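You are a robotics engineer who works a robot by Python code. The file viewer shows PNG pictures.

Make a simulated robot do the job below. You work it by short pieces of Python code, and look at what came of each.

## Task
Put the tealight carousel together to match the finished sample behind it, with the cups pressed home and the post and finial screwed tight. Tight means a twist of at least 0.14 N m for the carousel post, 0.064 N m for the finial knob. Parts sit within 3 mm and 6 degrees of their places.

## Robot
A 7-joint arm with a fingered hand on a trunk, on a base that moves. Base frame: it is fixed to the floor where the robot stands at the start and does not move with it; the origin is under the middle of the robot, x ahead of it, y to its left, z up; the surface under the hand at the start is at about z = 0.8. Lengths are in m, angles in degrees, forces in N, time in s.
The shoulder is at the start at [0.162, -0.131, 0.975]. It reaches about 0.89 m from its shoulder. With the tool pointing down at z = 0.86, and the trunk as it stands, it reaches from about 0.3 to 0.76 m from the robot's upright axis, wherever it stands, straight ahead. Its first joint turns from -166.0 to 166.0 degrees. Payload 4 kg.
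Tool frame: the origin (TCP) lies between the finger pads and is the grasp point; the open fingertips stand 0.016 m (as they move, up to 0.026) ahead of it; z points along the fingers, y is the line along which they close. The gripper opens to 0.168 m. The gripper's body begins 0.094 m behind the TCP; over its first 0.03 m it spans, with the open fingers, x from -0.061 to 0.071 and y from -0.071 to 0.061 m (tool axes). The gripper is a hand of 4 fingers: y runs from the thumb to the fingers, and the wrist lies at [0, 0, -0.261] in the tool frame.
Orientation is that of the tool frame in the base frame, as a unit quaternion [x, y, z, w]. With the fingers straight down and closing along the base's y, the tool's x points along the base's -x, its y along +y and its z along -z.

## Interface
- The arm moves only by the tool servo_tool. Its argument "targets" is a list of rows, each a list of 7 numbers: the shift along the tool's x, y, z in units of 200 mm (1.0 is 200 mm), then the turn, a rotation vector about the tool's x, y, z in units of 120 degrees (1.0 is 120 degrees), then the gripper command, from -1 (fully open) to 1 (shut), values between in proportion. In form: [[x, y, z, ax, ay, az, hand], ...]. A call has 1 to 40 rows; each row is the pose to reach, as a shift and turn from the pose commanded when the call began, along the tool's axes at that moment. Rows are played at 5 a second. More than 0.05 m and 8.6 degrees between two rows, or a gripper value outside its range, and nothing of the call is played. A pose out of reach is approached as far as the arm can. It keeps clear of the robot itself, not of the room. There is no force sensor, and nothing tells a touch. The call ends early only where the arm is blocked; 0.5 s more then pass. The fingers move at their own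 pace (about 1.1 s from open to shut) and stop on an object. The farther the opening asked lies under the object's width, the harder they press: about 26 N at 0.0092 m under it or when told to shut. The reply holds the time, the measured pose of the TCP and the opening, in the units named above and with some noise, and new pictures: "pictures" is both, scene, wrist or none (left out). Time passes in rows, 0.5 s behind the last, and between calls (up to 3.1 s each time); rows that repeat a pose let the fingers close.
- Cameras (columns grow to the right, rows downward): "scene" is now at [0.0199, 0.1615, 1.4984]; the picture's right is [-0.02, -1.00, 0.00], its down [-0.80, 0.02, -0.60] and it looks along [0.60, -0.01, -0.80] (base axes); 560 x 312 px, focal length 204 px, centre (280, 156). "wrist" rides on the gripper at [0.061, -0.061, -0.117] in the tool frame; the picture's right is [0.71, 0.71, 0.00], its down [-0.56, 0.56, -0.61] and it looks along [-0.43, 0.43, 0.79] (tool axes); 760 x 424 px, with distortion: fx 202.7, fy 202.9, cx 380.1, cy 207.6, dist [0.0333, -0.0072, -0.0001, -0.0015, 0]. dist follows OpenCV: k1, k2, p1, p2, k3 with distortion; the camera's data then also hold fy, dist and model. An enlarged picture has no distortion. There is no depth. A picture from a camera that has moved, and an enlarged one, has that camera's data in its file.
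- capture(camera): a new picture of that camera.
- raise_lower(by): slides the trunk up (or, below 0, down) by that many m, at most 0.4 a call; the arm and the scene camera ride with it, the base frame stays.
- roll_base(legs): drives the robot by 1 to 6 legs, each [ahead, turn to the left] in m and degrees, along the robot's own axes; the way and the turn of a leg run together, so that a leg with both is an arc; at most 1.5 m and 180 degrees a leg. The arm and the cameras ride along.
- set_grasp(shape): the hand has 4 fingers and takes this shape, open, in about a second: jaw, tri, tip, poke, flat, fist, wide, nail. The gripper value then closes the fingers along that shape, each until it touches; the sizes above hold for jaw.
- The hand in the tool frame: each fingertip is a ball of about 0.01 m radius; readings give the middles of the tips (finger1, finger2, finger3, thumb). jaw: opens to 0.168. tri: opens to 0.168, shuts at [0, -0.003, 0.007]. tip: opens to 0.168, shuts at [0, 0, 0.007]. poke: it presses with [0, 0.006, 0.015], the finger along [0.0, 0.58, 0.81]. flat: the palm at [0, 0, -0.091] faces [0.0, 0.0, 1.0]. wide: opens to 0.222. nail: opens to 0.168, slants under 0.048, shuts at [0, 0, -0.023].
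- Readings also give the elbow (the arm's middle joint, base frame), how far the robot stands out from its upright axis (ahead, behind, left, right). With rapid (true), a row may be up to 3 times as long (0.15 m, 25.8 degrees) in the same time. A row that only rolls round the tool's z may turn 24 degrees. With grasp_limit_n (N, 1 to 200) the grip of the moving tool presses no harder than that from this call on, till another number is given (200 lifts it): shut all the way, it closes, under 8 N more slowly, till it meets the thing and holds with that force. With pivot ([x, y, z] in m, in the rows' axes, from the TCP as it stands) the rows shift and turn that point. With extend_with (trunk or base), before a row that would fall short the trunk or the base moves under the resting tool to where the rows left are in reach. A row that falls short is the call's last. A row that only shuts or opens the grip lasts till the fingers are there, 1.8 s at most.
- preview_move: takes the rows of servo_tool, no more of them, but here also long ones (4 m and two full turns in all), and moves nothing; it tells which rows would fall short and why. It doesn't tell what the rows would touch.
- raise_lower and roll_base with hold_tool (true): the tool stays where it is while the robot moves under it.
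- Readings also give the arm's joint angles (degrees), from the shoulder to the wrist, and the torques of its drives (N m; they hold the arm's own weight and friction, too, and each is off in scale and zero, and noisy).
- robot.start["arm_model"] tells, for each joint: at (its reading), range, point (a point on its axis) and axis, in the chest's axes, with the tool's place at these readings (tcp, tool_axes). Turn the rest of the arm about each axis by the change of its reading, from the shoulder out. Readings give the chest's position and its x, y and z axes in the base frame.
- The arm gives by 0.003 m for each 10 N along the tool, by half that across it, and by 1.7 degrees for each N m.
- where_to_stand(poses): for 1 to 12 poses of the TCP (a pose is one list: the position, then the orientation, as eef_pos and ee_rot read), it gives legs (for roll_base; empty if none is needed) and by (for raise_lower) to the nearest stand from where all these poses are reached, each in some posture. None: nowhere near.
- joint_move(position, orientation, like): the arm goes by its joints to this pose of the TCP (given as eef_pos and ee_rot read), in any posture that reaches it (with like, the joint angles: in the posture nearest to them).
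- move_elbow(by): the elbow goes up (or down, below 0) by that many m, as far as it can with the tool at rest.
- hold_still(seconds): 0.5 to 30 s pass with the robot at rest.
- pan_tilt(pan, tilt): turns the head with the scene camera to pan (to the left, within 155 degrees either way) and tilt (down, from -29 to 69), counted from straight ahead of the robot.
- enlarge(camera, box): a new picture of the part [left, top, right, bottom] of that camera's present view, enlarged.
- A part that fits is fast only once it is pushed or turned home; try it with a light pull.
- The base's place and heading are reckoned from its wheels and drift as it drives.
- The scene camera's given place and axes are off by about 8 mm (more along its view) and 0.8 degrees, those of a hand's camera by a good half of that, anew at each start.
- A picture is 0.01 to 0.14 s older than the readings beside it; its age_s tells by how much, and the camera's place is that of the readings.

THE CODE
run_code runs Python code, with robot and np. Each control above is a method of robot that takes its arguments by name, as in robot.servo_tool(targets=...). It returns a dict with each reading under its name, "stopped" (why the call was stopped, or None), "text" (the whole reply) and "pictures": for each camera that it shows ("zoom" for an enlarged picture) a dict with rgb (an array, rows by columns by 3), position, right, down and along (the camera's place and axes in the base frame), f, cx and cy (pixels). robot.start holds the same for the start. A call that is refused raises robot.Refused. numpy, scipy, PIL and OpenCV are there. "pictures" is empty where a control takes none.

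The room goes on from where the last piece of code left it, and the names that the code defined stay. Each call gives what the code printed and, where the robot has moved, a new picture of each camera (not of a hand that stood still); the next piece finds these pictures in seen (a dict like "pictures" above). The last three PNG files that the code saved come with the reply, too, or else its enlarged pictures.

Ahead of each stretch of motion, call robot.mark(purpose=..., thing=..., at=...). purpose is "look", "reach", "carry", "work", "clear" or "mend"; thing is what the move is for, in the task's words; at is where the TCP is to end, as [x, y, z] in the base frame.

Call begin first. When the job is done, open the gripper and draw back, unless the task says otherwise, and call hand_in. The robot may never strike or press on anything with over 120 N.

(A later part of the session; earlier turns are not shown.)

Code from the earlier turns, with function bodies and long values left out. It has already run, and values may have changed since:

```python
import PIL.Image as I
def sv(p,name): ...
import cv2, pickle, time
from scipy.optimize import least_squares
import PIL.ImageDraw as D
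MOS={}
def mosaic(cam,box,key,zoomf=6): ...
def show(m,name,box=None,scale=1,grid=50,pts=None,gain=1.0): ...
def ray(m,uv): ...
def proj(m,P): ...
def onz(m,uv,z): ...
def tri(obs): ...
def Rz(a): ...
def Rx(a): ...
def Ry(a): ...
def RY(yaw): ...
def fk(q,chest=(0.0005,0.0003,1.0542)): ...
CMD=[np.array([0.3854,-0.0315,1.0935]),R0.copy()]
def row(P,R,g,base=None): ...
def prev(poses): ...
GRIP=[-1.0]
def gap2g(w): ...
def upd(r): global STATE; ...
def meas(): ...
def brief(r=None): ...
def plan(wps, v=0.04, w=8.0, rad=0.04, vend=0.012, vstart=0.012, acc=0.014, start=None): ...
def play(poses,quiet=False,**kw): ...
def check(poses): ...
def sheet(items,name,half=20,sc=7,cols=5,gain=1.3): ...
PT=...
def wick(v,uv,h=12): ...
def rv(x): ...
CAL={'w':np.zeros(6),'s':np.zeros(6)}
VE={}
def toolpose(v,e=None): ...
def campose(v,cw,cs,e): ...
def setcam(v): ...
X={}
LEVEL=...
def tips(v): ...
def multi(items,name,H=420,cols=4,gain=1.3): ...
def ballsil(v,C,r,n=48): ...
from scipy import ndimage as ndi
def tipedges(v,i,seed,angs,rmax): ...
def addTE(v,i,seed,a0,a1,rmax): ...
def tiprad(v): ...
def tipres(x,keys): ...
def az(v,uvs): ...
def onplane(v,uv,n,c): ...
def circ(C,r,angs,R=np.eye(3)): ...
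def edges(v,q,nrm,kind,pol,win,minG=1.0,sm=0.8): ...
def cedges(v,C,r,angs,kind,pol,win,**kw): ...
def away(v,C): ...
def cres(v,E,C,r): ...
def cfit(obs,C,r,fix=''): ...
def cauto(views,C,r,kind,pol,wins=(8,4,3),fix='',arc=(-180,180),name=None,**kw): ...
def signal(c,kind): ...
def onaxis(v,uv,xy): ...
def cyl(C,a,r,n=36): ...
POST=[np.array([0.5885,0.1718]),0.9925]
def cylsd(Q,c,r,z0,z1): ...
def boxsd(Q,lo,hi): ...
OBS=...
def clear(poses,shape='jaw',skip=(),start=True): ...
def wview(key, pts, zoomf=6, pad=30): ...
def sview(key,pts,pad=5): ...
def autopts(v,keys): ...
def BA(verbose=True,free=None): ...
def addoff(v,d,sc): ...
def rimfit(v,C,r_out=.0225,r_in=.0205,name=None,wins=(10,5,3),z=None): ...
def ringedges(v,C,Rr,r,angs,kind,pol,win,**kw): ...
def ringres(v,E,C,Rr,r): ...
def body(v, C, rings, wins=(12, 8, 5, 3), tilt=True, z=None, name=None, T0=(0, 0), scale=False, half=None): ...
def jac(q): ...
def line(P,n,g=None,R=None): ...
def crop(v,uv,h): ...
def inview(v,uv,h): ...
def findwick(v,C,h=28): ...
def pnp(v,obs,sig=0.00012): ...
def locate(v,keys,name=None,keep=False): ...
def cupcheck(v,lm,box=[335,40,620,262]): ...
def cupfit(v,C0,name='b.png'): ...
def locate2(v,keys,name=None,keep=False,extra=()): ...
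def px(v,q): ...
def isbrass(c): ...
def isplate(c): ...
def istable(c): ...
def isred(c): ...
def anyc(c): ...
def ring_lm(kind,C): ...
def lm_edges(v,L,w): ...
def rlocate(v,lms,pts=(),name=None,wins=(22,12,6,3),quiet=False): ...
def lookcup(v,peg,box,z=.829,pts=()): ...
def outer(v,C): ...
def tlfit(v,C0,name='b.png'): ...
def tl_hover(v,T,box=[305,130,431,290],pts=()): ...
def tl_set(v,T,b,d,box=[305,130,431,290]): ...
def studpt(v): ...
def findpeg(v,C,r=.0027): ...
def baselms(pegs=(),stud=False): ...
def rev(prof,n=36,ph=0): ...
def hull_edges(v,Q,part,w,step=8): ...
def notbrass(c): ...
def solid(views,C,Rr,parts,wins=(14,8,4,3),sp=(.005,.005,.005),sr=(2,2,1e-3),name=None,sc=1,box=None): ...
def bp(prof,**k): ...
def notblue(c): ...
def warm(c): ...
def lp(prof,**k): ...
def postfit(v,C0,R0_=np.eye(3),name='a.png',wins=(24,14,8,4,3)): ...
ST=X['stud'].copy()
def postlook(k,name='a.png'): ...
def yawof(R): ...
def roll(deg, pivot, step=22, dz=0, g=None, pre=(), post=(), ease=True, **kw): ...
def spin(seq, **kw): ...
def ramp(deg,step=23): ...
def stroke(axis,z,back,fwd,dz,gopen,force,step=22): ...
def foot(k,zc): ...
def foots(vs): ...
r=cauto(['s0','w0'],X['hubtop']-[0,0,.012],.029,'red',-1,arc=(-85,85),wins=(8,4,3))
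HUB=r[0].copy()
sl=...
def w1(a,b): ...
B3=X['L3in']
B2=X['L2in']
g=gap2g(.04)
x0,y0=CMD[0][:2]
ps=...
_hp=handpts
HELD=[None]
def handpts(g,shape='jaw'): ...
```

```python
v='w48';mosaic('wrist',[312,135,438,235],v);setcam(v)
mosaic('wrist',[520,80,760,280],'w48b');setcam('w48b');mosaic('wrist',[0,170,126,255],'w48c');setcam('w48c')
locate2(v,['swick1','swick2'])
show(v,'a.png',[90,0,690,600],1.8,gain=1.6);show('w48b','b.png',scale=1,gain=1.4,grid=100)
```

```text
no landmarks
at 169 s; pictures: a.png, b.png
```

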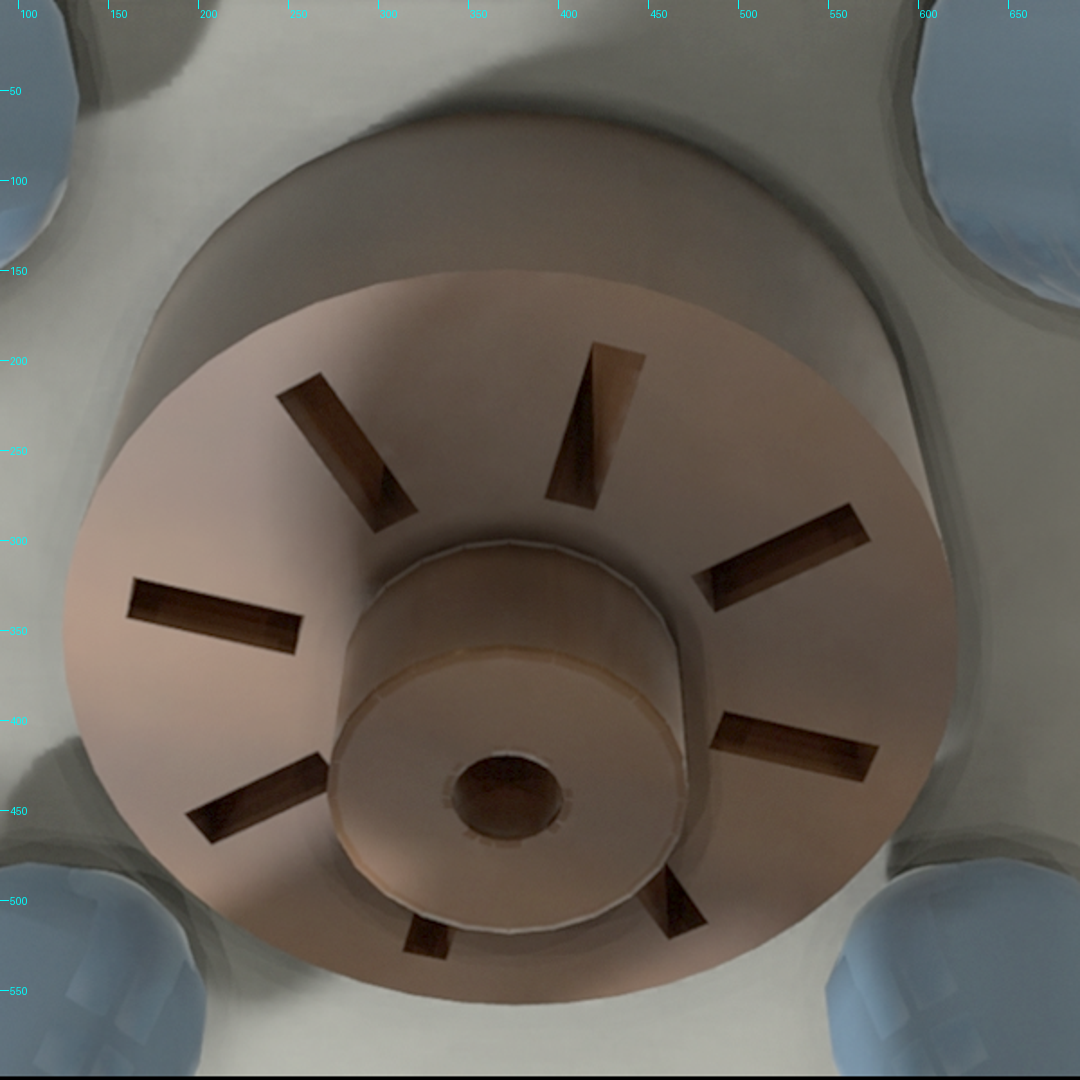

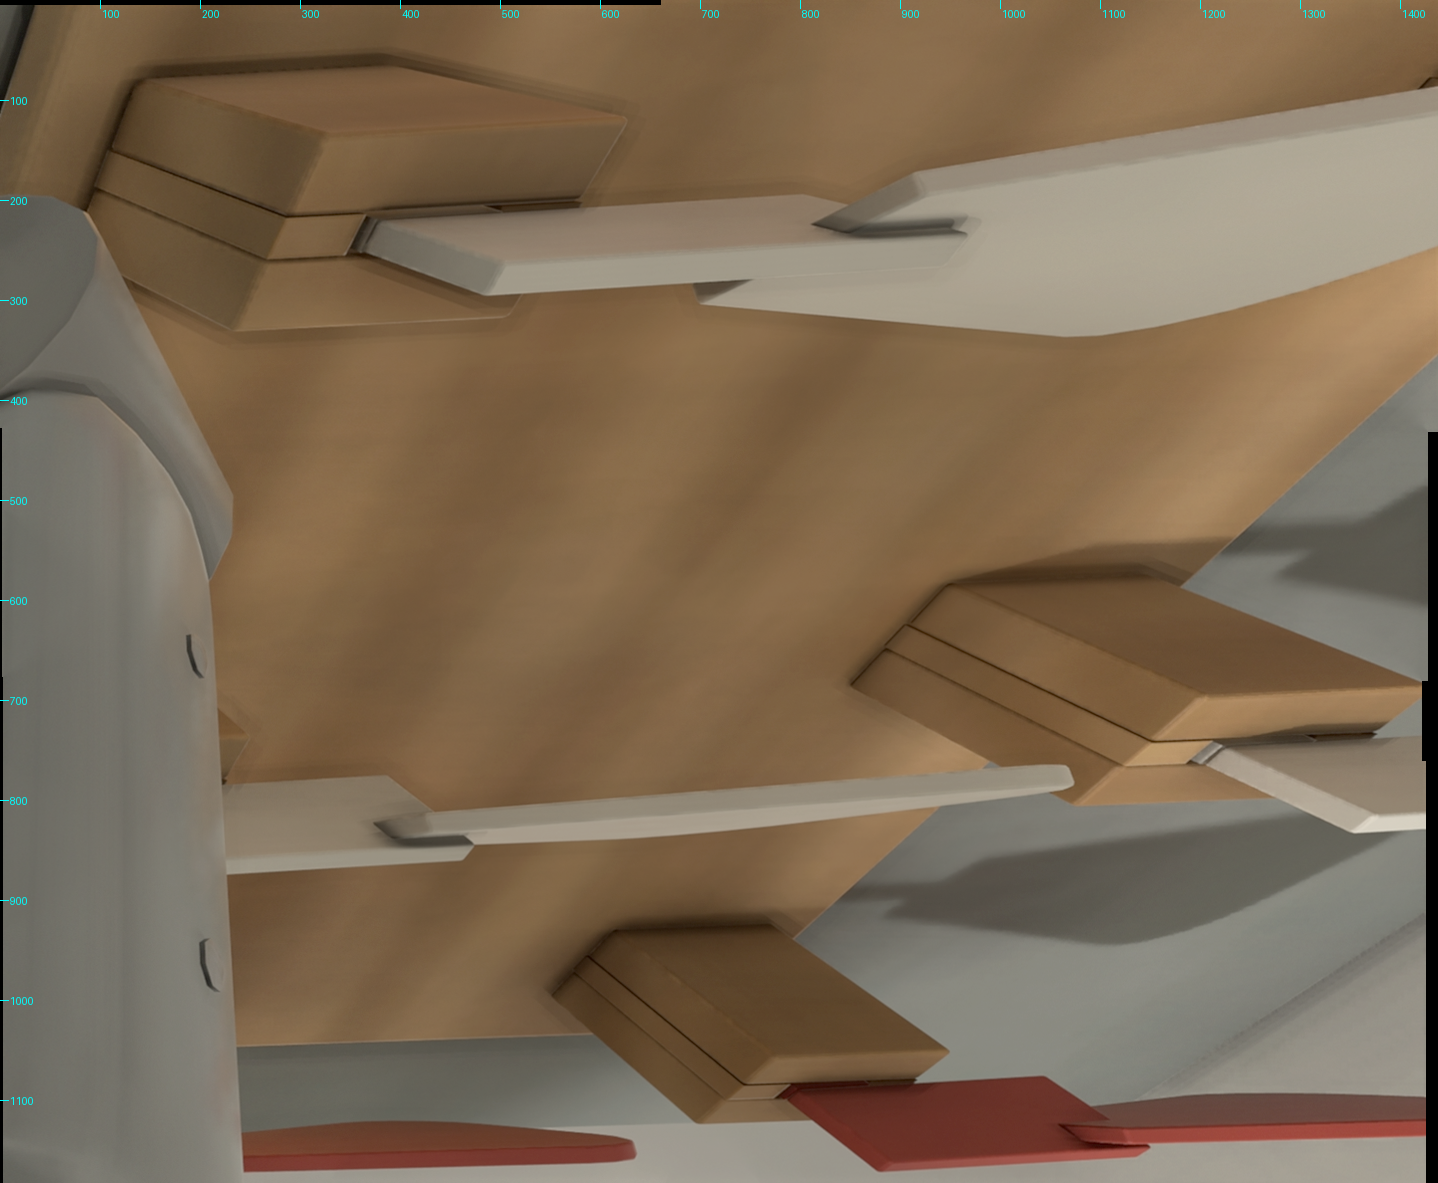

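```python
def isbrown(c): return (c[:,0]>c[:,2]+4)&(c.max(1)>3)
hb=body('w48',[HUB[0],HUB[1],.824],[(0,.029,np.arange(-80,80,3),'lum',1,20)],tilt=False,wins=(16,8,4,3));print(hb)
H0=hb['C']
for s in[[(593,342),(647,355),(596,510),(544,497)],[(851,503),(872,541),(716,612),(692,577)],[(879,746),(864,782),(709,747),(724,712)],[(134,577),(127,617),(295,655),(303,617)],[(320,373),(276,396),(376,533),(418,511)]]:
    q=np.array([onz('w48',(90+a/1.8,b/1.8),H0[2])-H0 for a,b in s]);m_=q.mean(0);a=np.arctan2(m_[1],m_[0]);q=q@Rz(np.degrees(a));print(round(np.degrees(a)%45,2),np.round(1000*q[:,:2].ravel(),2))
for uv in[(508,797)]: print('hole',onaxis('w48',(90+uv[0]/1.8,uv[1]/1.8),H0))
zb=onaxis('w48',(90+508/1.8,797/1.8),H0)[0]
print([np.linalg.norm((onz('w48',(90+a/1.8,b/1.8),zb)-H0)[:2]) for a,b in[(452,797),(564,797),(328,790),(689,790)]])
print('drum bottom',[onz('w48',(90+a/1.8,b/1.8),.8)-H0 for a,b in[(505,112)]])
```

```text
{'C': array([ 0.4246, -0.0383,  0.8263]), 'tilt': array([-0.,  0.]), 'R': array([[ 1., -0.,  0.],
       [-0.,  1.,  0.],
       [-0., -0.,  1.]]), 's': np.float64(1.0), 'res': 0.31}
25.2 [24.1   1.71 24.21 -1.51 13.47 -1.73 13.44  1.54]
24.55 [24.53  1.68 24.6  -1.4  13.91 -1.66 13.71  1.38]
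25.08 [24.8   1.67 24.96 -1.42 14.14 -1.62 14.14  1.36]
27.58 [24.2  -1.7  24.24  1.38 13.54  1.65 13.55 -1.33]
26.49 [23.99 -1.53 24.02  1.53 13.27  1.52 13.32 -1.53]
hole (np.float64(0.8386), np.float64(0.2))
[np.float64(0.003101589298134329), np.float64(0.0035745294391455367), np.float64(0.010468039617981232), np.float64(0.011024168470753852)]
drum bottom [array([ 0.0269, -0.0012, -0.0263])]
at 169 s; pictures: none, as the robot has not moved
```

```python
def efit(views,C,Rr,model,wins=(12,8,4,3),sp=(.005,.005,.005),sr=(2,2,5),p0=(),ps=(),name=None,box=None,sc=None,gain=1.5,mask=None):
    # model(p) -> points (n,3), tangents (n,3), outward (n,3), groups: list of dict(idx,kind,pol,ins,out)
    C=np.array(C,float);npar=len(p0);x=np.r_[np.zeros(6),p0];sp=np.array(sp);sr=np.radians(sr);p0=np.array(p0,float);ps=np.array(ps,float)
    def geo(x,v):
        Q,Tn,On,G=model(x[6:]);Rm=rv(x[3:6])@Rr;Qw=Q@Rm.T+C+x[:3];q=proj(v,Qw);t=proj(v,Qw+1e-4*Tn@Rm.T)-q;n=np.stack([t[:,1],-t[:,0]],1);n/=np.linalg.norm(n,axis=1)[:,None]+1e-12
        n*=np.sign(((proj(v,Qw+1e-4*On@Rm.T)-q)*n).sum(1)+1e-12)[:,None];return q,n,G,Qw,Rm
    for w0_ in wins:
        obs=[]
        for v in views:
            w=w0_*(.5 if v[0]=='s' else 1)+.5;q,n,G,Qw,Rm=geo(x,v);H,W=MOS[v]['rgb'].shape[:2];lo=np.maximum(np.floor(q.min(0)-w-10),0).astype(int);hi=np.minimum(np.ceil(q.max(0)+w+10),[W,H]).astype(int)
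            im=MOS[v]['rgb'][lo[1]:hi[1],lo[0]:hi[0]];t=np.arange(-w,w+.01,.25);idx=[];E=[];sgs={};gi=[]
            for j,g_ in enumerate(G):
                if w0_>g_.get('wmax',99): continue
                if 'vis' in g_ and not g_['vis'](Rm.T@(MOS[v]['position']-C-x[:3])): continue
                if g_['kind'] not in sgs: sgs[g_['kind']]=cv2.GaussianBlur(signal(im,g_['kind']),(0,0),.8 if v[0]=='w' else .5)
                sg=sgs[g_['kind']];d=g_.get('d',4)*(.5 if v[0]=='s' else 1)
                for i in g_['idx']:
                    p=q[i];nn=n[i]
                    if not(w+4<p[0]<W-w-4 and w+4<p[1]<H-w-4): continue
                    if mask is not None and mask(v,Qw[i]): continue
                    pr=np.mean([ndi.map_coordinates(sg,[p[1]-lo[1]-.5+t*nn[1]+k*nn[0],p[0]-lo[0]-.5+t*nn[0]-k*nn[1]],order=1) for k in(-1.2,0,1.2)],0)
                    g=np.gradient(pr,t);g=np.abs(g) if g_['pol']==0 else g*g_['pol'];e=p+t[:,None]*nn;gg=g*(g_['ins'](px(v,e-d*nn))&g_['out'](px(v,e+d*nn)));k=gg.argmax()
                    if gg[k]<g_.get('minG',1.) or k<2 or k>len(t)-3 or g[k]<g[k-1] or g[k]<g[k+1]: continue
                    a=b=k
                    while a>0 and g[a-1]>.5*g[k]: a-=1
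                    while b<len(t)-1 and g[b+1]>.5*g[k]: b+=1
                    ww=g[a:b+1]-.5*g[k];E.append(p+nn*(ww*t[a:b+1]).sum()/ww.sum());idx.append(i);gi.append(j)
            obs.append((v,np.array(idx,int),np.array(E).reshape(-1,2),np.array(gi,int)))
        def f(x,det=False):
            rs=[]
            for v,idx,E,gi in obs:
                q,n,_,_,_=geo(x,v);rs.append(((E-q[idx])*n[idx]).sum(1))
            r=np.concatenate(rs)
            if det: return rs
            s_=max(.8,w0_/4);return np.r_[np.sign(r)*np.sqrt(np.log1p((r/s_)**2))*s_/1.5,x[:3]/sp,x[3:6]/sr,(x[6:]-p0)/ps if npar else []]
        s=least_squares(f,x,x_scale=[1e-3]*3+[.03]*3+[1e-3]*npar);x=s.x
    rs=f(x,True);r=np.concatenate(rs);cov=np.linalg.inv(s.jac.T@s.jac);Rm=rv(x[3:6])@Rr
    if name:
        v,idx,E,gi=obs[0];q,n,G,_,_=geo(x,v);bx=[int(t) for t in (box or [*(q.min(0)-40),*(q.max(0)+40)])];sc_=sc or min(6,1000/(bx[3]-bx[1]),1400/(bx[2]-bx[0]))
        show(v,name,bx,sc_,grid=50,pts=E,gain=gain);im=I.open(name);d=D.Draw(im)
        for p in (q-bx[:2])*sc_: d.point(tuple(p),fill=(255,0,255));d.point((p[0]+1,p[1]),fill=(255,0,255))
        im.save(name)
    return dict(C=C+x[:3],R=Rm,p=x[6:],n=len(r),inl=int((np.abs(r)<1.2).sum()),res=round(float(np.median(np.abs(r))),2) if len(r) else 99,sd=np.round(np.sqrt(np.diag(cov))[:6]*np.r_[1000,1000,1000,57,57,57],2),obs=obs,rs=rs)
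class Mdl:
    def __init__(s): s.Q=[];s.T=[];s.O=[];s.G=[];s.n=0
    def add(s,Q,T,O,**g):
        Q=np.atleast_2d(Q);k=len(Q);s.Q.append(Q);s.T.append(np.broadcast_to(T,Q.shape));s.O.append(np.broadcast_to(O,Q.shape));s.G.append(dict(g,idx=np.arange(s.n,s.n+k)));s.n+=k
    def seg(s,A,B,O,n,m=.12,**g):
        A=np.array(A,float);B=np.array(B,float);s.add(A+np.linspace(m,1-m,n)[:,None]*(B-A),(B-A)/np.linalg.norm(B-A),np.array(O,float),**g)
    def ring(s,z,r,angs,**g):
        a=np.radians(angs);u=np.stack([np.cos(a),np.sin(a),0*a],1);s.add(r*u+[0,0,z],np.cross([0,0,1],u),u,**g)
    def out(s): return np.vstack(s.Q),np.vstack(s.T),np.vstack(s.O),s.G
_sig=signal
def signal(c,kind):
    if kind=='log': return 60*np.log(c.astype(np.float32).sum(2)+20)
    return _sig(c,kind)
HP=np.array([.0139,.0248,.0016,.029])
def hubmodel(p,slots=range(8),rim=True):
    ri,ro,hw,Rd=p if len(p) else HP;M=Mdl();k=dict(kind='log',pol=1,ins=notblue,out=isbrown,d=3,minG=2.5)
    for i in slots:
        R_=Rz(45*i);u=R_[:,0];w=R_[:,1]
        for sg in(1,-1): M.seg(ri*u+sg*hw*w,ro*u+sg*hw*w,sg*w,8,wmax=12,**k)
        M.seg(ro*u-hw*w,ro*u+hw*w,u,3,m=.25,**k);M.seg(ri*u-hw*w,ri*u+hw*w,-u,3,m=.25,**k)
    if rim: M.ring(0,Rd,np.arange(0,360,4.),kind='log',pol=0,ins=isbrown,out=notblue,d=4,minG=1.5)
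    return M.out()
def hyaw(h): return np.degrees(np.arctan2(h['R'][1,0],h['R'][0,0]))
def htilt(h): return np.round(np.degrees(np.cross([0,0,1],h['R'][:,2])[:2]),2)
h=efit(['w48'],[.4232,-.0383,.824],Rz(26.3),hubmodel,sp=(.005,.005,1e-5),sr=(.1,.1,3),p0=HP,ps=[.001]*4,name='a.png');print(h['C'],hyaw(h),h['p']*1000,h['n'],h['inl'],h['res'])
h2=efit(['w48','w0'],h['C'],h['R'],hubmodel,sp=(.005,.005,.005),sr=(.1,.1,3),p0=h['p'],ps=[.001]*4,wins=(6,4,3));print(h2['C'],hyaw(h2),h2['p']*1000,h2['n'],h2['inl'],h2['res'])
```

```text
[ 0.4224 -0.0383  0.824 ] 26.26330180806039 [14.1223 25.0295  1.5893 29.0895] 230 225 0.17
[ 0.4231 -0.0383  0.8249] 26.271409148620794 [14.0241 24.8435  1.5653 28.8672] 477 407 0.42
at 169 s; pictures: a.png
```

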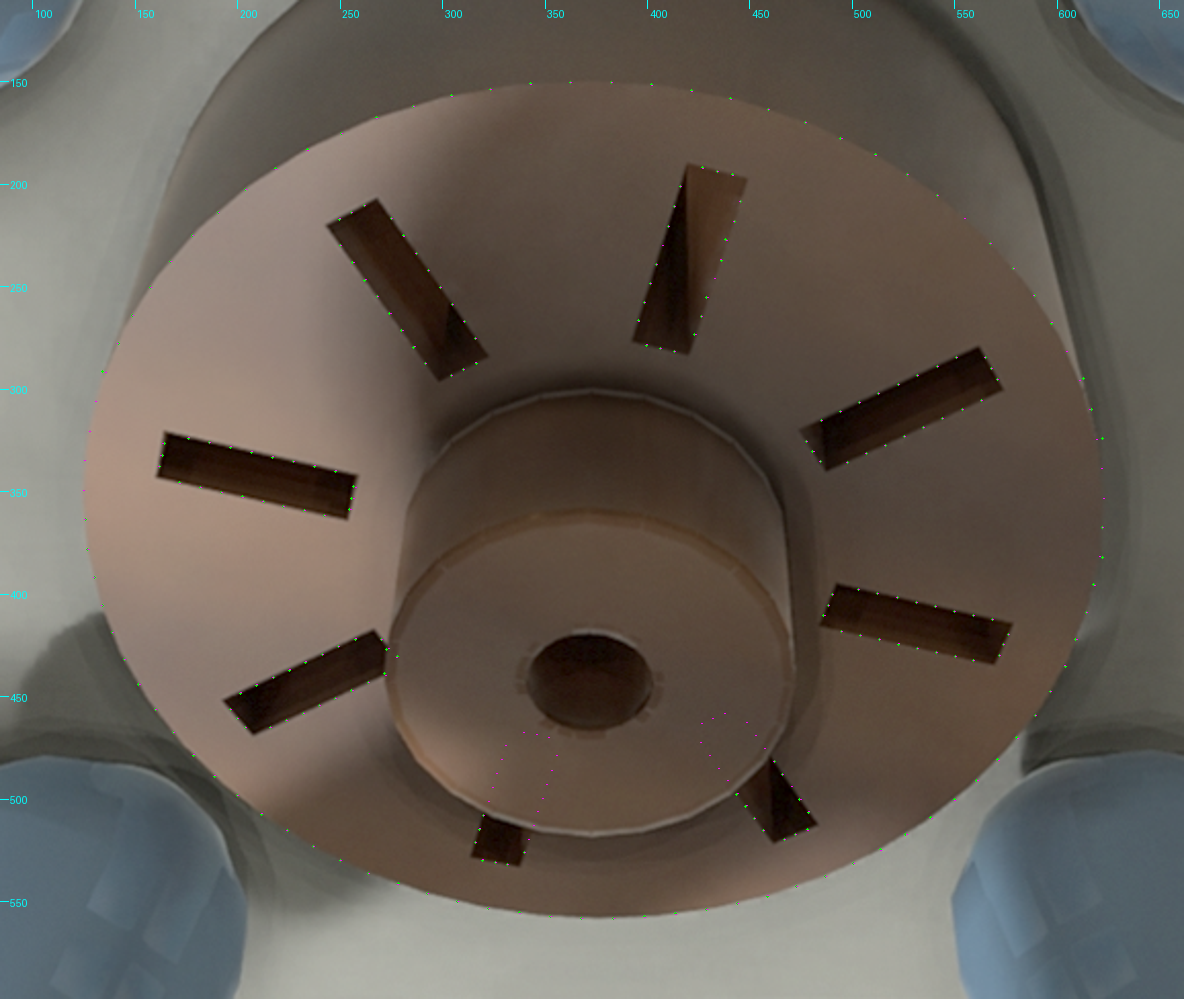

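```python
HP[:]=[.01408,.02495,.00158,.029]
W0={'NR':(.5998,-.0365),'FR':(.6792,-.0355),'FL':(.6794,.043),'NL':(.5986,.0417)}
for k,p in W0.items(): X['wick_'+k]=np.array([*p,.841]);PT['wick_'+k]={}
use={'w33':['FR'],'w33b':['NR'],'w36':['FL'],'w37':['FL'],'w40':['NR','FR','FL'],'w44':['NR','FR','FL'],'w47':['NR','FR','FL'],'s40':['NR','FR','FL','NL'],'s42':['NR','FR','FL','NL'],'w38':['NL'],'w39':[]}
its=[]
for v,ks in use.items():
    for k in ks:
        kk='wick_'+k;uv=wick(v,proj(v,X[kk]),6) if v[0]=='s' else findwick(v,X[kk])
        if uv is None: print('none',v,k);continue
        its.append((kk,v,uv));v0=v[:-1] if v[-1]=='b' else v;a,b_=MOS[v],MOS[v0];PT[kk][v0]=tuple(np.array(uv)-[a['cx'],a['cy']]+[b_['cx'],b_['cy']])
for v in['w36','w37','w33']:
    uv=studpt(v)
    if uv is not None: PT['stud'][v]=tuple(uv);its.append(('stud',v,uv))
sheet(its,'a.png',half=25,sc=4,cols=7)
PT['wickC'].pop('w15',None);PT['swick2'].pop('w15',None)
LEVEL.append((['wick_'+k for k in W0],0.0003))
CAL0={k:v.copy() for k,v in CAL.items()};X0={k:v.copy() for k,v in X.items()}
BA()
```

```text
none w38 NL
cost 56.9 n 162
wrist [-0.2804  5.1921  0.1121] [0.025  0.2922 0.215 ] sd [0.2193 0.2073 0.4951] [0.0595 0.0524 0.0742]
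scene [-5.1181 -4.0291  1.0709] [-0.1668 -0.8242 -0.5235]
s0 [ 0.    0.04 -0.01] [0.002 0.001 0.001]
s1 [ 0.   -0.04  0.03] [-0.002 -0.001 -0.001]
s40 [ 0.01 -0.02  0.01] [-0.001 -0.001 -0.001]
s42 [-0.01  0.03 -0.02] [0.001 0.001 0.001]
w0 [ 0.41 -0.01  0.32] [-0.051 -0.011  0.055]
w1 [-0.74  0.51 -0.37] [-0.036 -0.004  0.021]
w2 [-0.19  0.9  -0.34] [ 0.034  0.004 -0.046]
w3 [ 0.69  0.02 -0.73] [ 0.025  0.005 -0.046]
w33 [ 0.11  1.15 -0.67] [ 0.004 -0.003  0.012]
w36 [0.01 0.06 0.58] [0.007 0.003 0.009]
w37 [ 0.91 -0.18  0.49] [-0.005 -0.012  0.005]
w4 [-0.45 -0.69 -0.92] [-0.031 -0.001 -0.011]
w40 [ 0.05 -0.03 -0.32] [-0.022  0.036 -0.003]
w44 [ 0.26  0.12 -0.02] [-0.037  0.033  0.015]
w47 [0.82 1.17 0.9 ] [ 0.01  -0.005  0.007]
pegNL [0.5992 0.0436 0.8191] sd [0.2 0.3 0.6] {'s0': 0.3, 'w0': 0.5, 'w1': 0.2, 'w2': 0.4, 'w4': 0.6}
pegNR [ 0.5993 -0.037   0.819 ] sd [0.2 0.2 0.6] {'s0': 0.4, 'w0': 0.3, 'w1': 0.3, 'w2': 0.4, 'w4': 0.7}
pegFL [0.6797 0.0436 0.8192] sd [0.3 0.4 0.6] {'s0': 0.1, 'w0': 0.4, 'w1': 0.4, 'w3': 0.3}
pegFR [ 0.6799 -0.037   0.8191] sd [0.4 0.3 0.6] {'s1': 0.1, 'w0': 0.3, 'w1': 0.2}
stud [0.6394 0.0031 0.8238] sd [0.2 0.2 0.6] {'s1': 0.2, 'w0': 0.2, 'w1': 0.2, 'w2': 0.5, 'w3': 0.5, 'w36': 0.3, 'w37': 0.6, 'w33': 0.5}
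wickA [0.6711 0.1487 0.8179] sd [0.4 0.4 0.7] {'s0': 0.2, 'w0': 0.1, 'w1': 0.9, 'w2': 0.2, 'w3': 0.3, 'w4': 0.0}
wickB [0.6989 0.2222 0.818 ] sd [0.5 0.5 0.7] {'s0': 0.4, 'w0': 0.3, 'w2': 0.1, 'w3': 0.1, 'w4': 0.1}
wickR [ 0.7326 -0.1714  0.818 ] sd [0.6 0.3 0.7] {'s0': 0.4, 'w1': 0.6, 'w2': 0.4, 'w3': 0.3}
wickC [0.3714 0.3519 0.8179] sd [0.6 0.7 0.7] {'s0': 0.2, 'w1': 0.3}
swick1 [0.3345 0.1804 0.8412] sd [0.4 0.6 0.7] {'s0': 0.1, 'w0': 0.4, 'w1': 0.3}
swick2 [0.3622 0.1046 0.8412] sd [0.4 0.5 0.7] {'s0': 0.1, 'w0': 0.2}
hubtop [ 0.4235 -0.0377  0.8352] sd [0.4 0.4 1.1] {'s0': 0.0, 'w0': 0.0}
sfin [0.3859 0.1562 1.0223] sd [0.5 0.8 0.6] {'s0': 0.8, 'w1': 0.6}
L2in [ 0.4103 -0.144   0.8444] sd [0.3 0.4 0.8] {'s0': 0.8, 'w0': 0.8, 'w1': 0.9}
L3in [ 0.4724 -0.1438  0.8442] sd [0.4 0.3 0.9] {'s1': 0.7, 'w0': 1.2, 'w1': 0.4}
L4in [ 0.5344 -0.1437  0.8441] sd [0.4 0.3 0.9] {'s0': 0.9, 'w0': 2.4, 'w1': 1.2}
R4in [ 0.5345 -0.2688  0.8441] sd [0.5 0.4 0.9] {'s0': 0.4, 'w0': 2.0, 'w1': 1.0}
L1in [ 0.3489 -0.1438  0.8442] sd [0.5 0.5 0.9] {'s0': 0.4, 'w0': 0.4}
L2out [ 0.4101 -0.1779  0.8453] sd [0.8 0.8 2.2] {'s0': 0.0, 'w0': 0.0}
wick_NR [ 0.5998 -0.0373  0.8418] sd [0.2 0.2 0.6] {'w33': 1.3, 'w40': 0.4, 'w44': 0.2, 'w47': 0.8, 's40': 0.1, 's42': 0.2}
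wick_FR [ 0.6792 -0.0364  0.842 ] sd [0.2 0.2 0.7] {'w33': 0.8, 'w40': 0.3, 'w44': 0.3, 'w47': 0.5, 's40': 0.0, 's42': 0.3}
wick_FL [0.6795 0.0423 0.842 ] sd [0.2 0.2 0.6] {'w36': 0.5, 'w37': 0.2, 'w40': 0.8, 'w44': 0.1, 'w47': 0.7, 's40': 0.2, 's42': 0.4}
wick_NL [0.5975 0.043  0.842 ] sd [0.5 0.4 0.7] {'s40': 0.2, 's42': 0.2}
at 169 s; pictures: a.png
```

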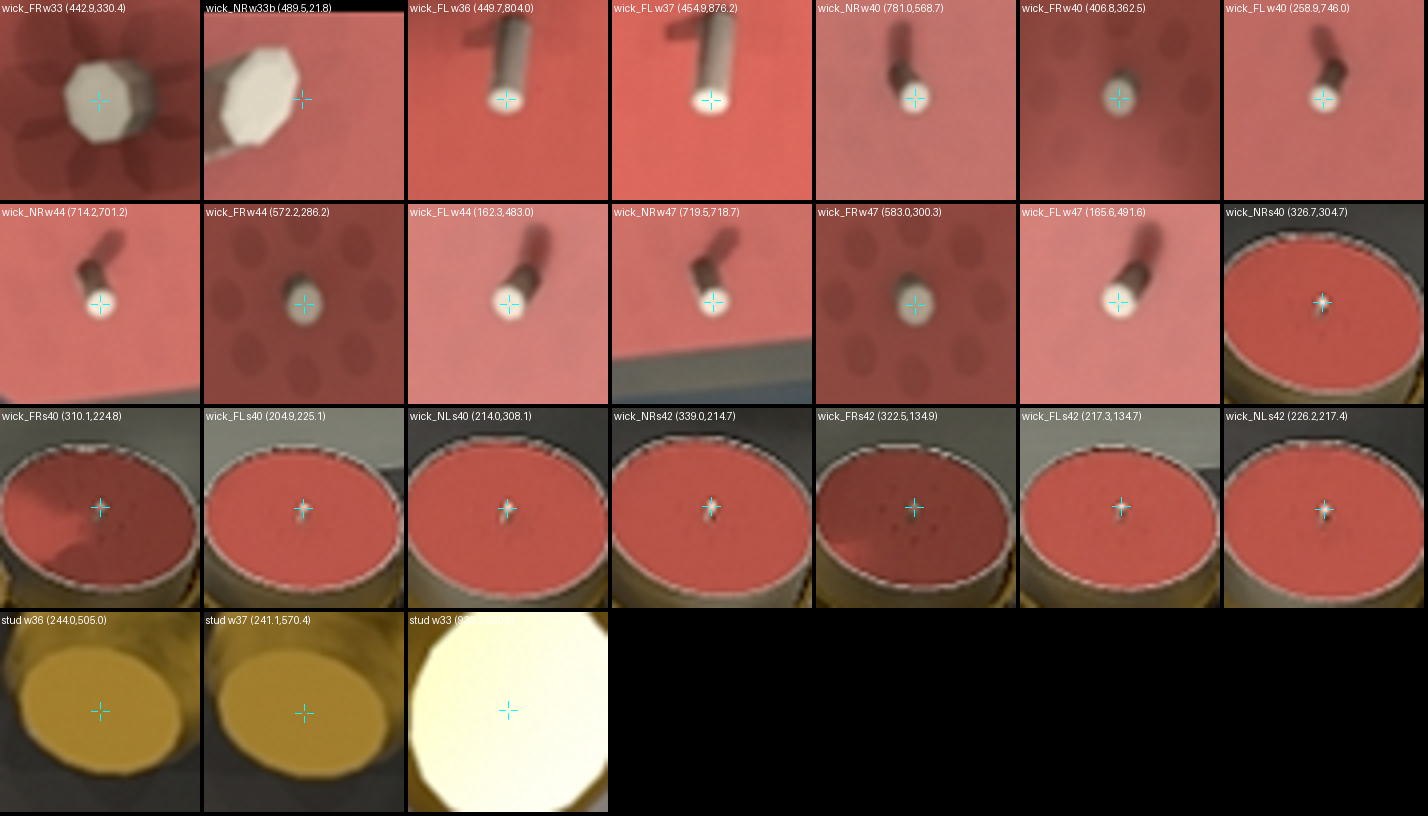

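```python
import inspect
names=['RY','Rx','Ry','Rz','rv','yawof','gap2g','meas','brief','upd','plan','line','play','check','clear','spin','ramp','roll','stroke','fk','mosaic','setcam','wview','sview','show','multi','sheet','proj','ray','onz','tri','onaxis','toolpose','BA','locate2','rlocate','baselms','findwick','body','solid','efit','hubmodel','hyaw','htilt']
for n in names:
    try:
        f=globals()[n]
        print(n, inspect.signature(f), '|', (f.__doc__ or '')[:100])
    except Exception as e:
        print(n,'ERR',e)
print(CMD, GRIP)
print(brief() if callable(brief) else None)
print(HP)
print({k:np.round(v,4).tolist() for k,v in X.items()})
print(OBS if 'OBS' in globals() else None)
```

```text
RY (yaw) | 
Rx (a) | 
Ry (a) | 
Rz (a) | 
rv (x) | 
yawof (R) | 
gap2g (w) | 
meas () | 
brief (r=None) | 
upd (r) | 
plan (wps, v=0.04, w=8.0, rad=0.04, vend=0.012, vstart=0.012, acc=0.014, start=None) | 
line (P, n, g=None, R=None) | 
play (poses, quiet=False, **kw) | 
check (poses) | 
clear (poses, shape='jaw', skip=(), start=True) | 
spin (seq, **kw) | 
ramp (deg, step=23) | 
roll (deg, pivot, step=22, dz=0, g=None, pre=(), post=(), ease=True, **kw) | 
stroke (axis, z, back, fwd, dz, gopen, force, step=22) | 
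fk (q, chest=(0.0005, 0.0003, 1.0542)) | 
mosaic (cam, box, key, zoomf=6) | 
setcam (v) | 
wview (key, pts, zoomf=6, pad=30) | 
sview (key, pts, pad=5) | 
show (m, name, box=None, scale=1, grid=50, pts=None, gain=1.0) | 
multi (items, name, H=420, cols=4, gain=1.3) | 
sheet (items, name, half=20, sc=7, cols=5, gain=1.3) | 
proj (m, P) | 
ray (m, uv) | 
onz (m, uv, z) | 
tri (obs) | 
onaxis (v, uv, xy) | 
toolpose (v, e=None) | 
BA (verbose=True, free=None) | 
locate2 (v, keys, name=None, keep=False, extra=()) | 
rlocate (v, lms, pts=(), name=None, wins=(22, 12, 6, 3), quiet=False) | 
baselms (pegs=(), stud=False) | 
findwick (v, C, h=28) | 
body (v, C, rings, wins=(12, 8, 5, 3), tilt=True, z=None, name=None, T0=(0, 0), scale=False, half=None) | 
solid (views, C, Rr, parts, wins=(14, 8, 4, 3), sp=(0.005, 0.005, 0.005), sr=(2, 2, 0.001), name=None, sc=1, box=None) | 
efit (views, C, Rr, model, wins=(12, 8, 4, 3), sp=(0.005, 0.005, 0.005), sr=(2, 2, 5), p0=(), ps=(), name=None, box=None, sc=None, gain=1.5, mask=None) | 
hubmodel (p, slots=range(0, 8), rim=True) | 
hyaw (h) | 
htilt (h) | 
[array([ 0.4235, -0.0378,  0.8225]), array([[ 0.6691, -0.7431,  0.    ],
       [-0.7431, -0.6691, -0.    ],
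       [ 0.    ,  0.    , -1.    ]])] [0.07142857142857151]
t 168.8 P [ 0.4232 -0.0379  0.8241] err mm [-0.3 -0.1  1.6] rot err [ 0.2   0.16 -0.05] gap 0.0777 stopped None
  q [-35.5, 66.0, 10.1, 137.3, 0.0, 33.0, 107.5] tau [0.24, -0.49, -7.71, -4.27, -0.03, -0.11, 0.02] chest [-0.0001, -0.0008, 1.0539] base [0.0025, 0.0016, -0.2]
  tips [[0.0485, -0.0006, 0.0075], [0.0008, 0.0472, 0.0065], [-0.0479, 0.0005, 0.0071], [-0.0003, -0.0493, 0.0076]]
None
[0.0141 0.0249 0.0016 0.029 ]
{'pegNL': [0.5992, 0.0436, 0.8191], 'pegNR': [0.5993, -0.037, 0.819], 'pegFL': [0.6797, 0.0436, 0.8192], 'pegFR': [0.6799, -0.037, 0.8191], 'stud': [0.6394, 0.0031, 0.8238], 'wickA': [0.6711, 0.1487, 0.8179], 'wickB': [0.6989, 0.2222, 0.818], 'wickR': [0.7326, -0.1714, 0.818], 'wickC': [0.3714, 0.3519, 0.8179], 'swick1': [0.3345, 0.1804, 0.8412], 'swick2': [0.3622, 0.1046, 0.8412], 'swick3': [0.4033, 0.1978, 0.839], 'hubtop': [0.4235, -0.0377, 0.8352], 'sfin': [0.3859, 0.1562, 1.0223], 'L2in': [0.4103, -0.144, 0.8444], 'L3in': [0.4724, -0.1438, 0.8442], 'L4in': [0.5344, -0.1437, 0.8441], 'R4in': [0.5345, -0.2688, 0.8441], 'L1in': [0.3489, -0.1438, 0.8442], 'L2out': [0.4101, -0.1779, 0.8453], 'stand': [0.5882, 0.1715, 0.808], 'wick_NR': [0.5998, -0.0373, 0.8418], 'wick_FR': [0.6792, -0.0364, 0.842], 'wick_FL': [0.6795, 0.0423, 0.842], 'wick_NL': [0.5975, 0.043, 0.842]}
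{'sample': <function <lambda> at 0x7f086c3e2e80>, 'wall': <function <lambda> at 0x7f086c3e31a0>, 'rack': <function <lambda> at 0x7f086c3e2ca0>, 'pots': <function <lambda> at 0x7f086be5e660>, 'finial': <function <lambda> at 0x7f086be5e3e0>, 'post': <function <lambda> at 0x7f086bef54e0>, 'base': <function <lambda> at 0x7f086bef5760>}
at 169 s; pictures: none, as the robot has not moved
```

```python
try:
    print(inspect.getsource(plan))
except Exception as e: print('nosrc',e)
print([ (k,type(v).__name__) for k,v in MOS.items()][-8:])
print({k:(type(x).__name__, getattr(x,'shape',None)) for k,x in MOS['w48'].items()})
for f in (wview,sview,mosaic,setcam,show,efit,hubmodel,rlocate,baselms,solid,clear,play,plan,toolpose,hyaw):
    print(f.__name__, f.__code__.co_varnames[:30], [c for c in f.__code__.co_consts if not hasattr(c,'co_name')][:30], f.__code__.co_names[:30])
from PIL import Image
a=robot.capture(camera='scene'); b=robot.capture(camera='wrist')
Image.fromarray(a['pictures']['scene']['rgb']).resize((1120,624),Image.LANCZOS).save('s.png')
Image.fromarray(b['pictures']['wrist']['rgb']).resize((1520,848),Image.LANCZOS).save('w.png')
```

```text
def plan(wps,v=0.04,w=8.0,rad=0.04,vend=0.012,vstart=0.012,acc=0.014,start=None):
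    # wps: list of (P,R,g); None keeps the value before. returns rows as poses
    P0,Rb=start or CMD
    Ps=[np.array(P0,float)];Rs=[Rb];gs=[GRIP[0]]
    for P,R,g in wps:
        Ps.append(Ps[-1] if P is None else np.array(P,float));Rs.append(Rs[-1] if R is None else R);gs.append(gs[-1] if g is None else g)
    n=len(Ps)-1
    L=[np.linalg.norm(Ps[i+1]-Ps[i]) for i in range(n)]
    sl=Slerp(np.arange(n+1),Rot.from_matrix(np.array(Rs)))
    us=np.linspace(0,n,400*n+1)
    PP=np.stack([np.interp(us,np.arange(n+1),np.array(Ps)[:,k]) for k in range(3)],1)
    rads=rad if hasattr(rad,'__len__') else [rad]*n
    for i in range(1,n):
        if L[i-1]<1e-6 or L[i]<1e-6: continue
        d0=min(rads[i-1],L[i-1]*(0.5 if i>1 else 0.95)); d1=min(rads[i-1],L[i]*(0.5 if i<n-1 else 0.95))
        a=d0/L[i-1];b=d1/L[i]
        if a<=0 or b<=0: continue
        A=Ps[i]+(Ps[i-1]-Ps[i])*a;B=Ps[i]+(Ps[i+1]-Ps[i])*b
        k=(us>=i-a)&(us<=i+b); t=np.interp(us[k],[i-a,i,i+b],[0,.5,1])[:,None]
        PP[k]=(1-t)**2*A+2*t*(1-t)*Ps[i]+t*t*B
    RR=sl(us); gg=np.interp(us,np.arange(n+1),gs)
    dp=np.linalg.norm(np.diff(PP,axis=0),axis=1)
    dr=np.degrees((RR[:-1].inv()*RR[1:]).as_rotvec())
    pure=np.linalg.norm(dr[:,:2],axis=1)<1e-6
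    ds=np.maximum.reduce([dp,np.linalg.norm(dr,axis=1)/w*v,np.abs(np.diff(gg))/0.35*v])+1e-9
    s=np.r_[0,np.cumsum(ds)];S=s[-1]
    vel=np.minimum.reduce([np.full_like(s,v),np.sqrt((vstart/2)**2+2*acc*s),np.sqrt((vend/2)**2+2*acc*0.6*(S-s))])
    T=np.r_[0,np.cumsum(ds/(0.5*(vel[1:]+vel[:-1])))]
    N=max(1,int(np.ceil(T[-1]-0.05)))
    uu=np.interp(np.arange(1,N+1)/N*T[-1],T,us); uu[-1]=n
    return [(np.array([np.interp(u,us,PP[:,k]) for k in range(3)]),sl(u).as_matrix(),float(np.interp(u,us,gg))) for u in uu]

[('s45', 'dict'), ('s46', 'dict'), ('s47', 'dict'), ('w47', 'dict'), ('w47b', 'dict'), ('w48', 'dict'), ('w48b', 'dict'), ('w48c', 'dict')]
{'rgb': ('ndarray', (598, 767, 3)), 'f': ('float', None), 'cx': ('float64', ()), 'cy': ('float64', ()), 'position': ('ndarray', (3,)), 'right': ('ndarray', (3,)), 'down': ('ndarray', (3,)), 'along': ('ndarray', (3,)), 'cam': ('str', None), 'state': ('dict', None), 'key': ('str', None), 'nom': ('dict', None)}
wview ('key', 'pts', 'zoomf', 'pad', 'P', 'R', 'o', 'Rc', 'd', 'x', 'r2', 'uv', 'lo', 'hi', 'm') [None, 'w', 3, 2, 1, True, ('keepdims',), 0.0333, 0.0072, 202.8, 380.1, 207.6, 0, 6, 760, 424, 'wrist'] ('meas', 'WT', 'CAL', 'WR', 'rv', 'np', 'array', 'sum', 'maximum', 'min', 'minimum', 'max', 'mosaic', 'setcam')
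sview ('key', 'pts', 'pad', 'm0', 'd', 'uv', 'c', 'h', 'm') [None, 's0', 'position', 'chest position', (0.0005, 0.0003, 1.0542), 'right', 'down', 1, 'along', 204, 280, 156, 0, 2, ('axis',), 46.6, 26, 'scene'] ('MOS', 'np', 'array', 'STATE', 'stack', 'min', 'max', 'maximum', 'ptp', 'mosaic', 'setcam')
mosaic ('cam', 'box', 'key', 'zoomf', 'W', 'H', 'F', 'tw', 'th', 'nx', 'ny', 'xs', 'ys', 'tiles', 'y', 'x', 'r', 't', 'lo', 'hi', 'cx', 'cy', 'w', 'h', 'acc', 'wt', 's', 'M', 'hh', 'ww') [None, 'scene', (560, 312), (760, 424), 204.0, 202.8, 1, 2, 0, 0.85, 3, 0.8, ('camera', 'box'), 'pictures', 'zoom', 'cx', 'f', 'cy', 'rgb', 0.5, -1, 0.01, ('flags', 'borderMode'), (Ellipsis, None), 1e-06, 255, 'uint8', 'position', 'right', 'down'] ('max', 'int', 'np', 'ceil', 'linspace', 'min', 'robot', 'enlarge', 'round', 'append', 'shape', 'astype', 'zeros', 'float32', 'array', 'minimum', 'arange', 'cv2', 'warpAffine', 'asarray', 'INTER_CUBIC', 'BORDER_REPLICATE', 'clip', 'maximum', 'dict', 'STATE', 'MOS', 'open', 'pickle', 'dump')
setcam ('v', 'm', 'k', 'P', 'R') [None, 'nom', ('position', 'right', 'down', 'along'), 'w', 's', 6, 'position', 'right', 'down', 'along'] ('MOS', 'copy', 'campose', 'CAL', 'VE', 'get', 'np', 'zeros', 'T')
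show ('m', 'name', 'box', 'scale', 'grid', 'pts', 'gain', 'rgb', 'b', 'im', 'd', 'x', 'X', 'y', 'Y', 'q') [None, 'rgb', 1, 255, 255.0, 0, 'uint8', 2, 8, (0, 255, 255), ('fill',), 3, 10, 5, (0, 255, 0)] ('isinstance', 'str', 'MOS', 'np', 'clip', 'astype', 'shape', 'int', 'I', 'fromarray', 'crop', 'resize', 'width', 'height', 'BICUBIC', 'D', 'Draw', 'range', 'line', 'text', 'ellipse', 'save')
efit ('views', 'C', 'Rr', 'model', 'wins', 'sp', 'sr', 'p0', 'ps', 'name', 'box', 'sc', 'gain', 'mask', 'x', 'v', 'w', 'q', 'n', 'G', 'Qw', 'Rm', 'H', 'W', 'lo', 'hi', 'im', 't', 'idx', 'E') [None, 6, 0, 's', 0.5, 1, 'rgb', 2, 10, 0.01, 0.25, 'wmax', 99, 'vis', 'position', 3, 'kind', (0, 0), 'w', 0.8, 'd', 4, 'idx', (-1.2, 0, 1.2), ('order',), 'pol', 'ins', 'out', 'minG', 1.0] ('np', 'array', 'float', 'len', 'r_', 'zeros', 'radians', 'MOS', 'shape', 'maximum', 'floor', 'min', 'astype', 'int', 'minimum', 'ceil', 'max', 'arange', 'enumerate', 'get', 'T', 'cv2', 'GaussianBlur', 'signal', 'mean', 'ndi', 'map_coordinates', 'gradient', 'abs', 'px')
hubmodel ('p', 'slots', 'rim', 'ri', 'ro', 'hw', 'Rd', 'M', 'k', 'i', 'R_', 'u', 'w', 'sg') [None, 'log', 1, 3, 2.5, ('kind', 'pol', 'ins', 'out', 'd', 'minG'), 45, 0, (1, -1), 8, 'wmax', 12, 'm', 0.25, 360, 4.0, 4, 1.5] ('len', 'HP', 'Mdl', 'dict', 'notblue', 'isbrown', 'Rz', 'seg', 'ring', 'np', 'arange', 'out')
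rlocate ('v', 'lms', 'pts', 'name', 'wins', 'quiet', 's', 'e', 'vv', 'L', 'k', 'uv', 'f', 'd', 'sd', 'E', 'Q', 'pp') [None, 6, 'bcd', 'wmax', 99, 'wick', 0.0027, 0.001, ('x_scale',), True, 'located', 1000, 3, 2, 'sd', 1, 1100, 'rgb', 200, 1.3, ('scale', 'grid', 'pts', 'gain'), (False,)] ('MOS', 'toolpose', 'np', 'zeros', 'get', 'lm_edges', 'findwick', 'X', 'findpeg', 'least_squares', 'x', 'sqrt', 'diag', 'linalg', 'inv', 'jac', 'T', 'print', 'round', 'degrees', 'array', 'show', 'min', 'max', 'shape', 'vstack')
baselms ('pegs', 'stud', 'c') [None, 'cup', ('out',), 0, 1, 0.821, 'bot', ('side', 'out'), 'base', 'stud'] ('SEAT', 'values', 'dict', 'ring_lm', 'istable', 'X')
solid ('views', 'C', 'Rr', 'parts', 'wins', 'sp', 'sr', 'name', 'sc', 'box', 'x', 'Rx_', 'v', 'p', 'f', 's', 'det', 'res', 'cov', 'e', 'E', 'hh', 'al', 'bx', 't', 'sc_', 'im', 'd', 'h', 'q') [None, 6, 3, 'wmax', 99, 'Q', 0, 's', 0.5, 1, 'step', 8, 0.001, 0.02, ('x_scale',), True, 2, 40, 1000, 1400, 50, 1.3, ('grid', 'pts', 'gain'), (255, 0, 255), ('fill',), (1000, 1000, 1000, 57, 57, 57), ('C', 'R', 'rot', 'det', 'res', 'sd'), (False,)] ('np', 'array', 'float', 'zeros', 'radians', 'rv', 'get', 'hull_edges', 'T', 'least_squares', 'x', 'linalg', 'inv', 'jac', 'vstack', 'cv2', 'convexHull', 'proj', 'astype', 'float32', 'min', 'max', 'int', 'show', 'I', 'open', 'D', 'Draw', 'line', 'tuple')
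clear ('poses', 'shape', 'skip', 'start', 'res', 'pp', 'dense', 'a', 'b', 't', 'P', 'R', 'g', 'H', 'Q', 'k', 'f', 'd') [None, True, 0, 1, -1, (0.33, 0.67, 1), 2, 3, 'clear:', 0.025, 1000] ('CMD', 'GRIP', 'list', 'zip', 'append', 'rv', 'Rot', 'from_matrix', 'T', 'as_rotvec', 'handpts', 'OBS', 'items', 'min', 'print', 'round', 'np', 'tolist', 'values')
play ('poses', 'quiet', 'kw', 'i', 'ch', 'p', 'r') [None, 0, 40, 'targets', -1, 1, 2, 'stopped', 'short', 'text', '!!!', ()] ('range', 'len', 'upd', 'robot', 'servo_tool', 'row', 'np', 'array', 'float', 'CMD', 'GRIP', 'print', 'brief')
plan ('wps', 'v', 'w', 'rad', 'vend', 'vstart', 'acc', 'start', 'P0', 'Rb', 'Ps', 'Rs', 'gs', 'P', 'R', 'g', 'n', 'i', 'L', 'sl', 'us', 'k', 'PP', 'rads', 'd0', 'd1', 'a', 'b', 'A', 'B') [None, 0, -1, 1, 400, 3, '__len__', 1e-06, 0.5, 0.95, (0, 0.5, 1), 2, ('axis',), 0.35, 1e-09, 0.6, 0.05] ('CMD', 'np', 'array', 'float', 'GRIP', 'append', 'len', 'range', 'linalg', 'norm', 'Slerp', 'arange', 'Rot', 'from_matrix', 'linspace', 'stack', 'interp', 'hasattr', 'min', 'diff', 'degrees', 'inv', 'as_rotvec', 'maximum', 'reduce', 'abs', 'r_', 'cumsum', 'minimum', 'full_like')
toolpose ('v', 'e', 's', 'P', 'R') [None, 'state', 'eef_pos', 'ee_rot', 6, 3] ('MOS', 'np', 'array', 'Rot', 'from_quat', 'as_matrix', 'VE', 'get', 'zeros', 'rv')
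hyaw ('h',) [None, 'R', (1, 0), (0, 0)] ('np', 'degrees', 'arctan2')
at 169 s; pictures: s.png, w.png
```

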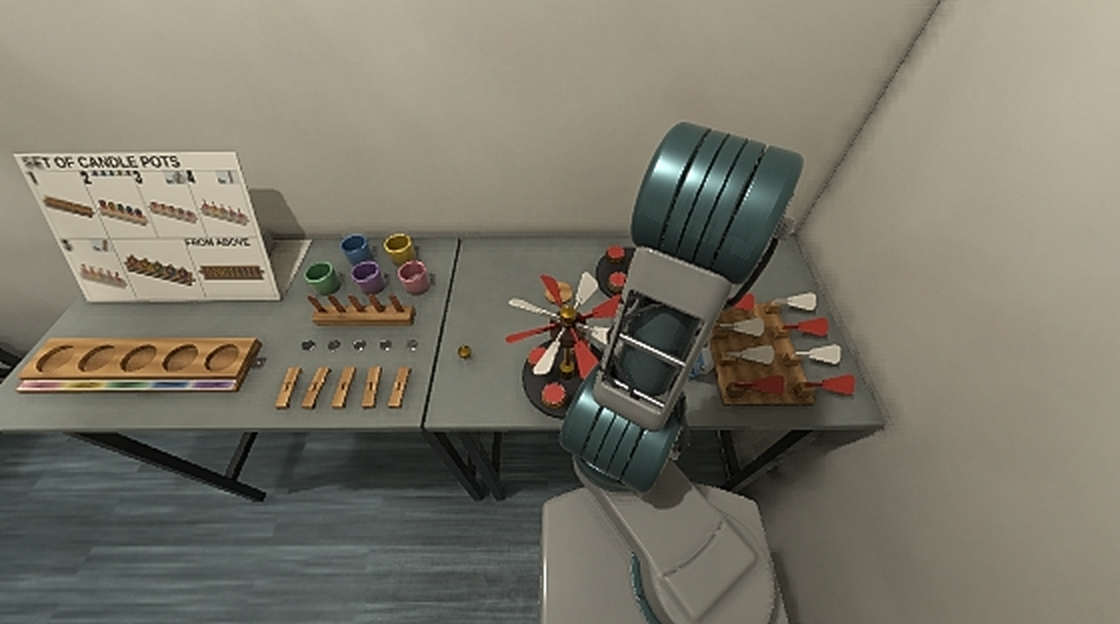

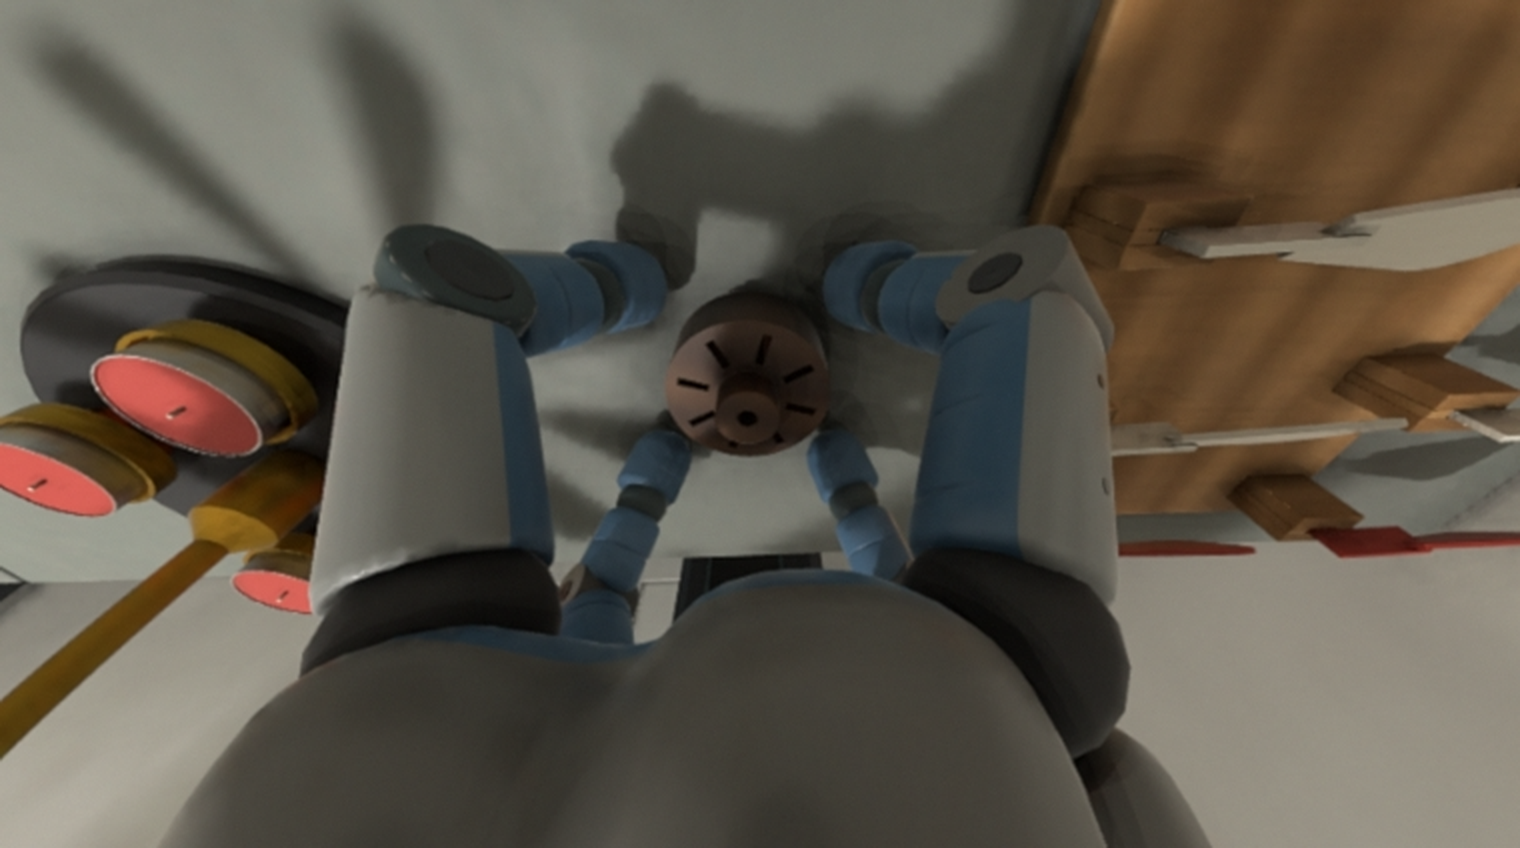

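```python
AX=np.array([0.638,0.0033])
P0=CMD[0].copy()
HELD[0]=np.array([[0,0,0.012,0.031]])
GR=GRIP[0]; GRIP[0]=gap2g(0.058)
ps=plan([([P0[0],P0[1],0.90],RY(-222),None),([0.47,-0.035,1.035],RY(-180),None),([0.56,-0.012,1.062],RY(-140),None),([AX[0],AX[1],1.057],RY(-119.3),None)],v=0.04,rad=0.05)
print(len(ps)); clear(ps,start=False,skip=()); check(ps)
GRIP[0]=GR
print(RY(-119.3))
```

```text
18
clear: {'sample': 29, 'wall': 66, 'rack': 34, 'pots': 414, 'finial': 322, 'post': (16, [0.64, 0.0, 1.06]), 'base': 77}
18 rows: every row is in reach
[[ 0.4894  0.8721  0.    ]
 [ 0.8721 -0.4894  0.    ]
 [ 0.      0.     -1.    ]]
at 169 s; pictures: scene, wrist
```

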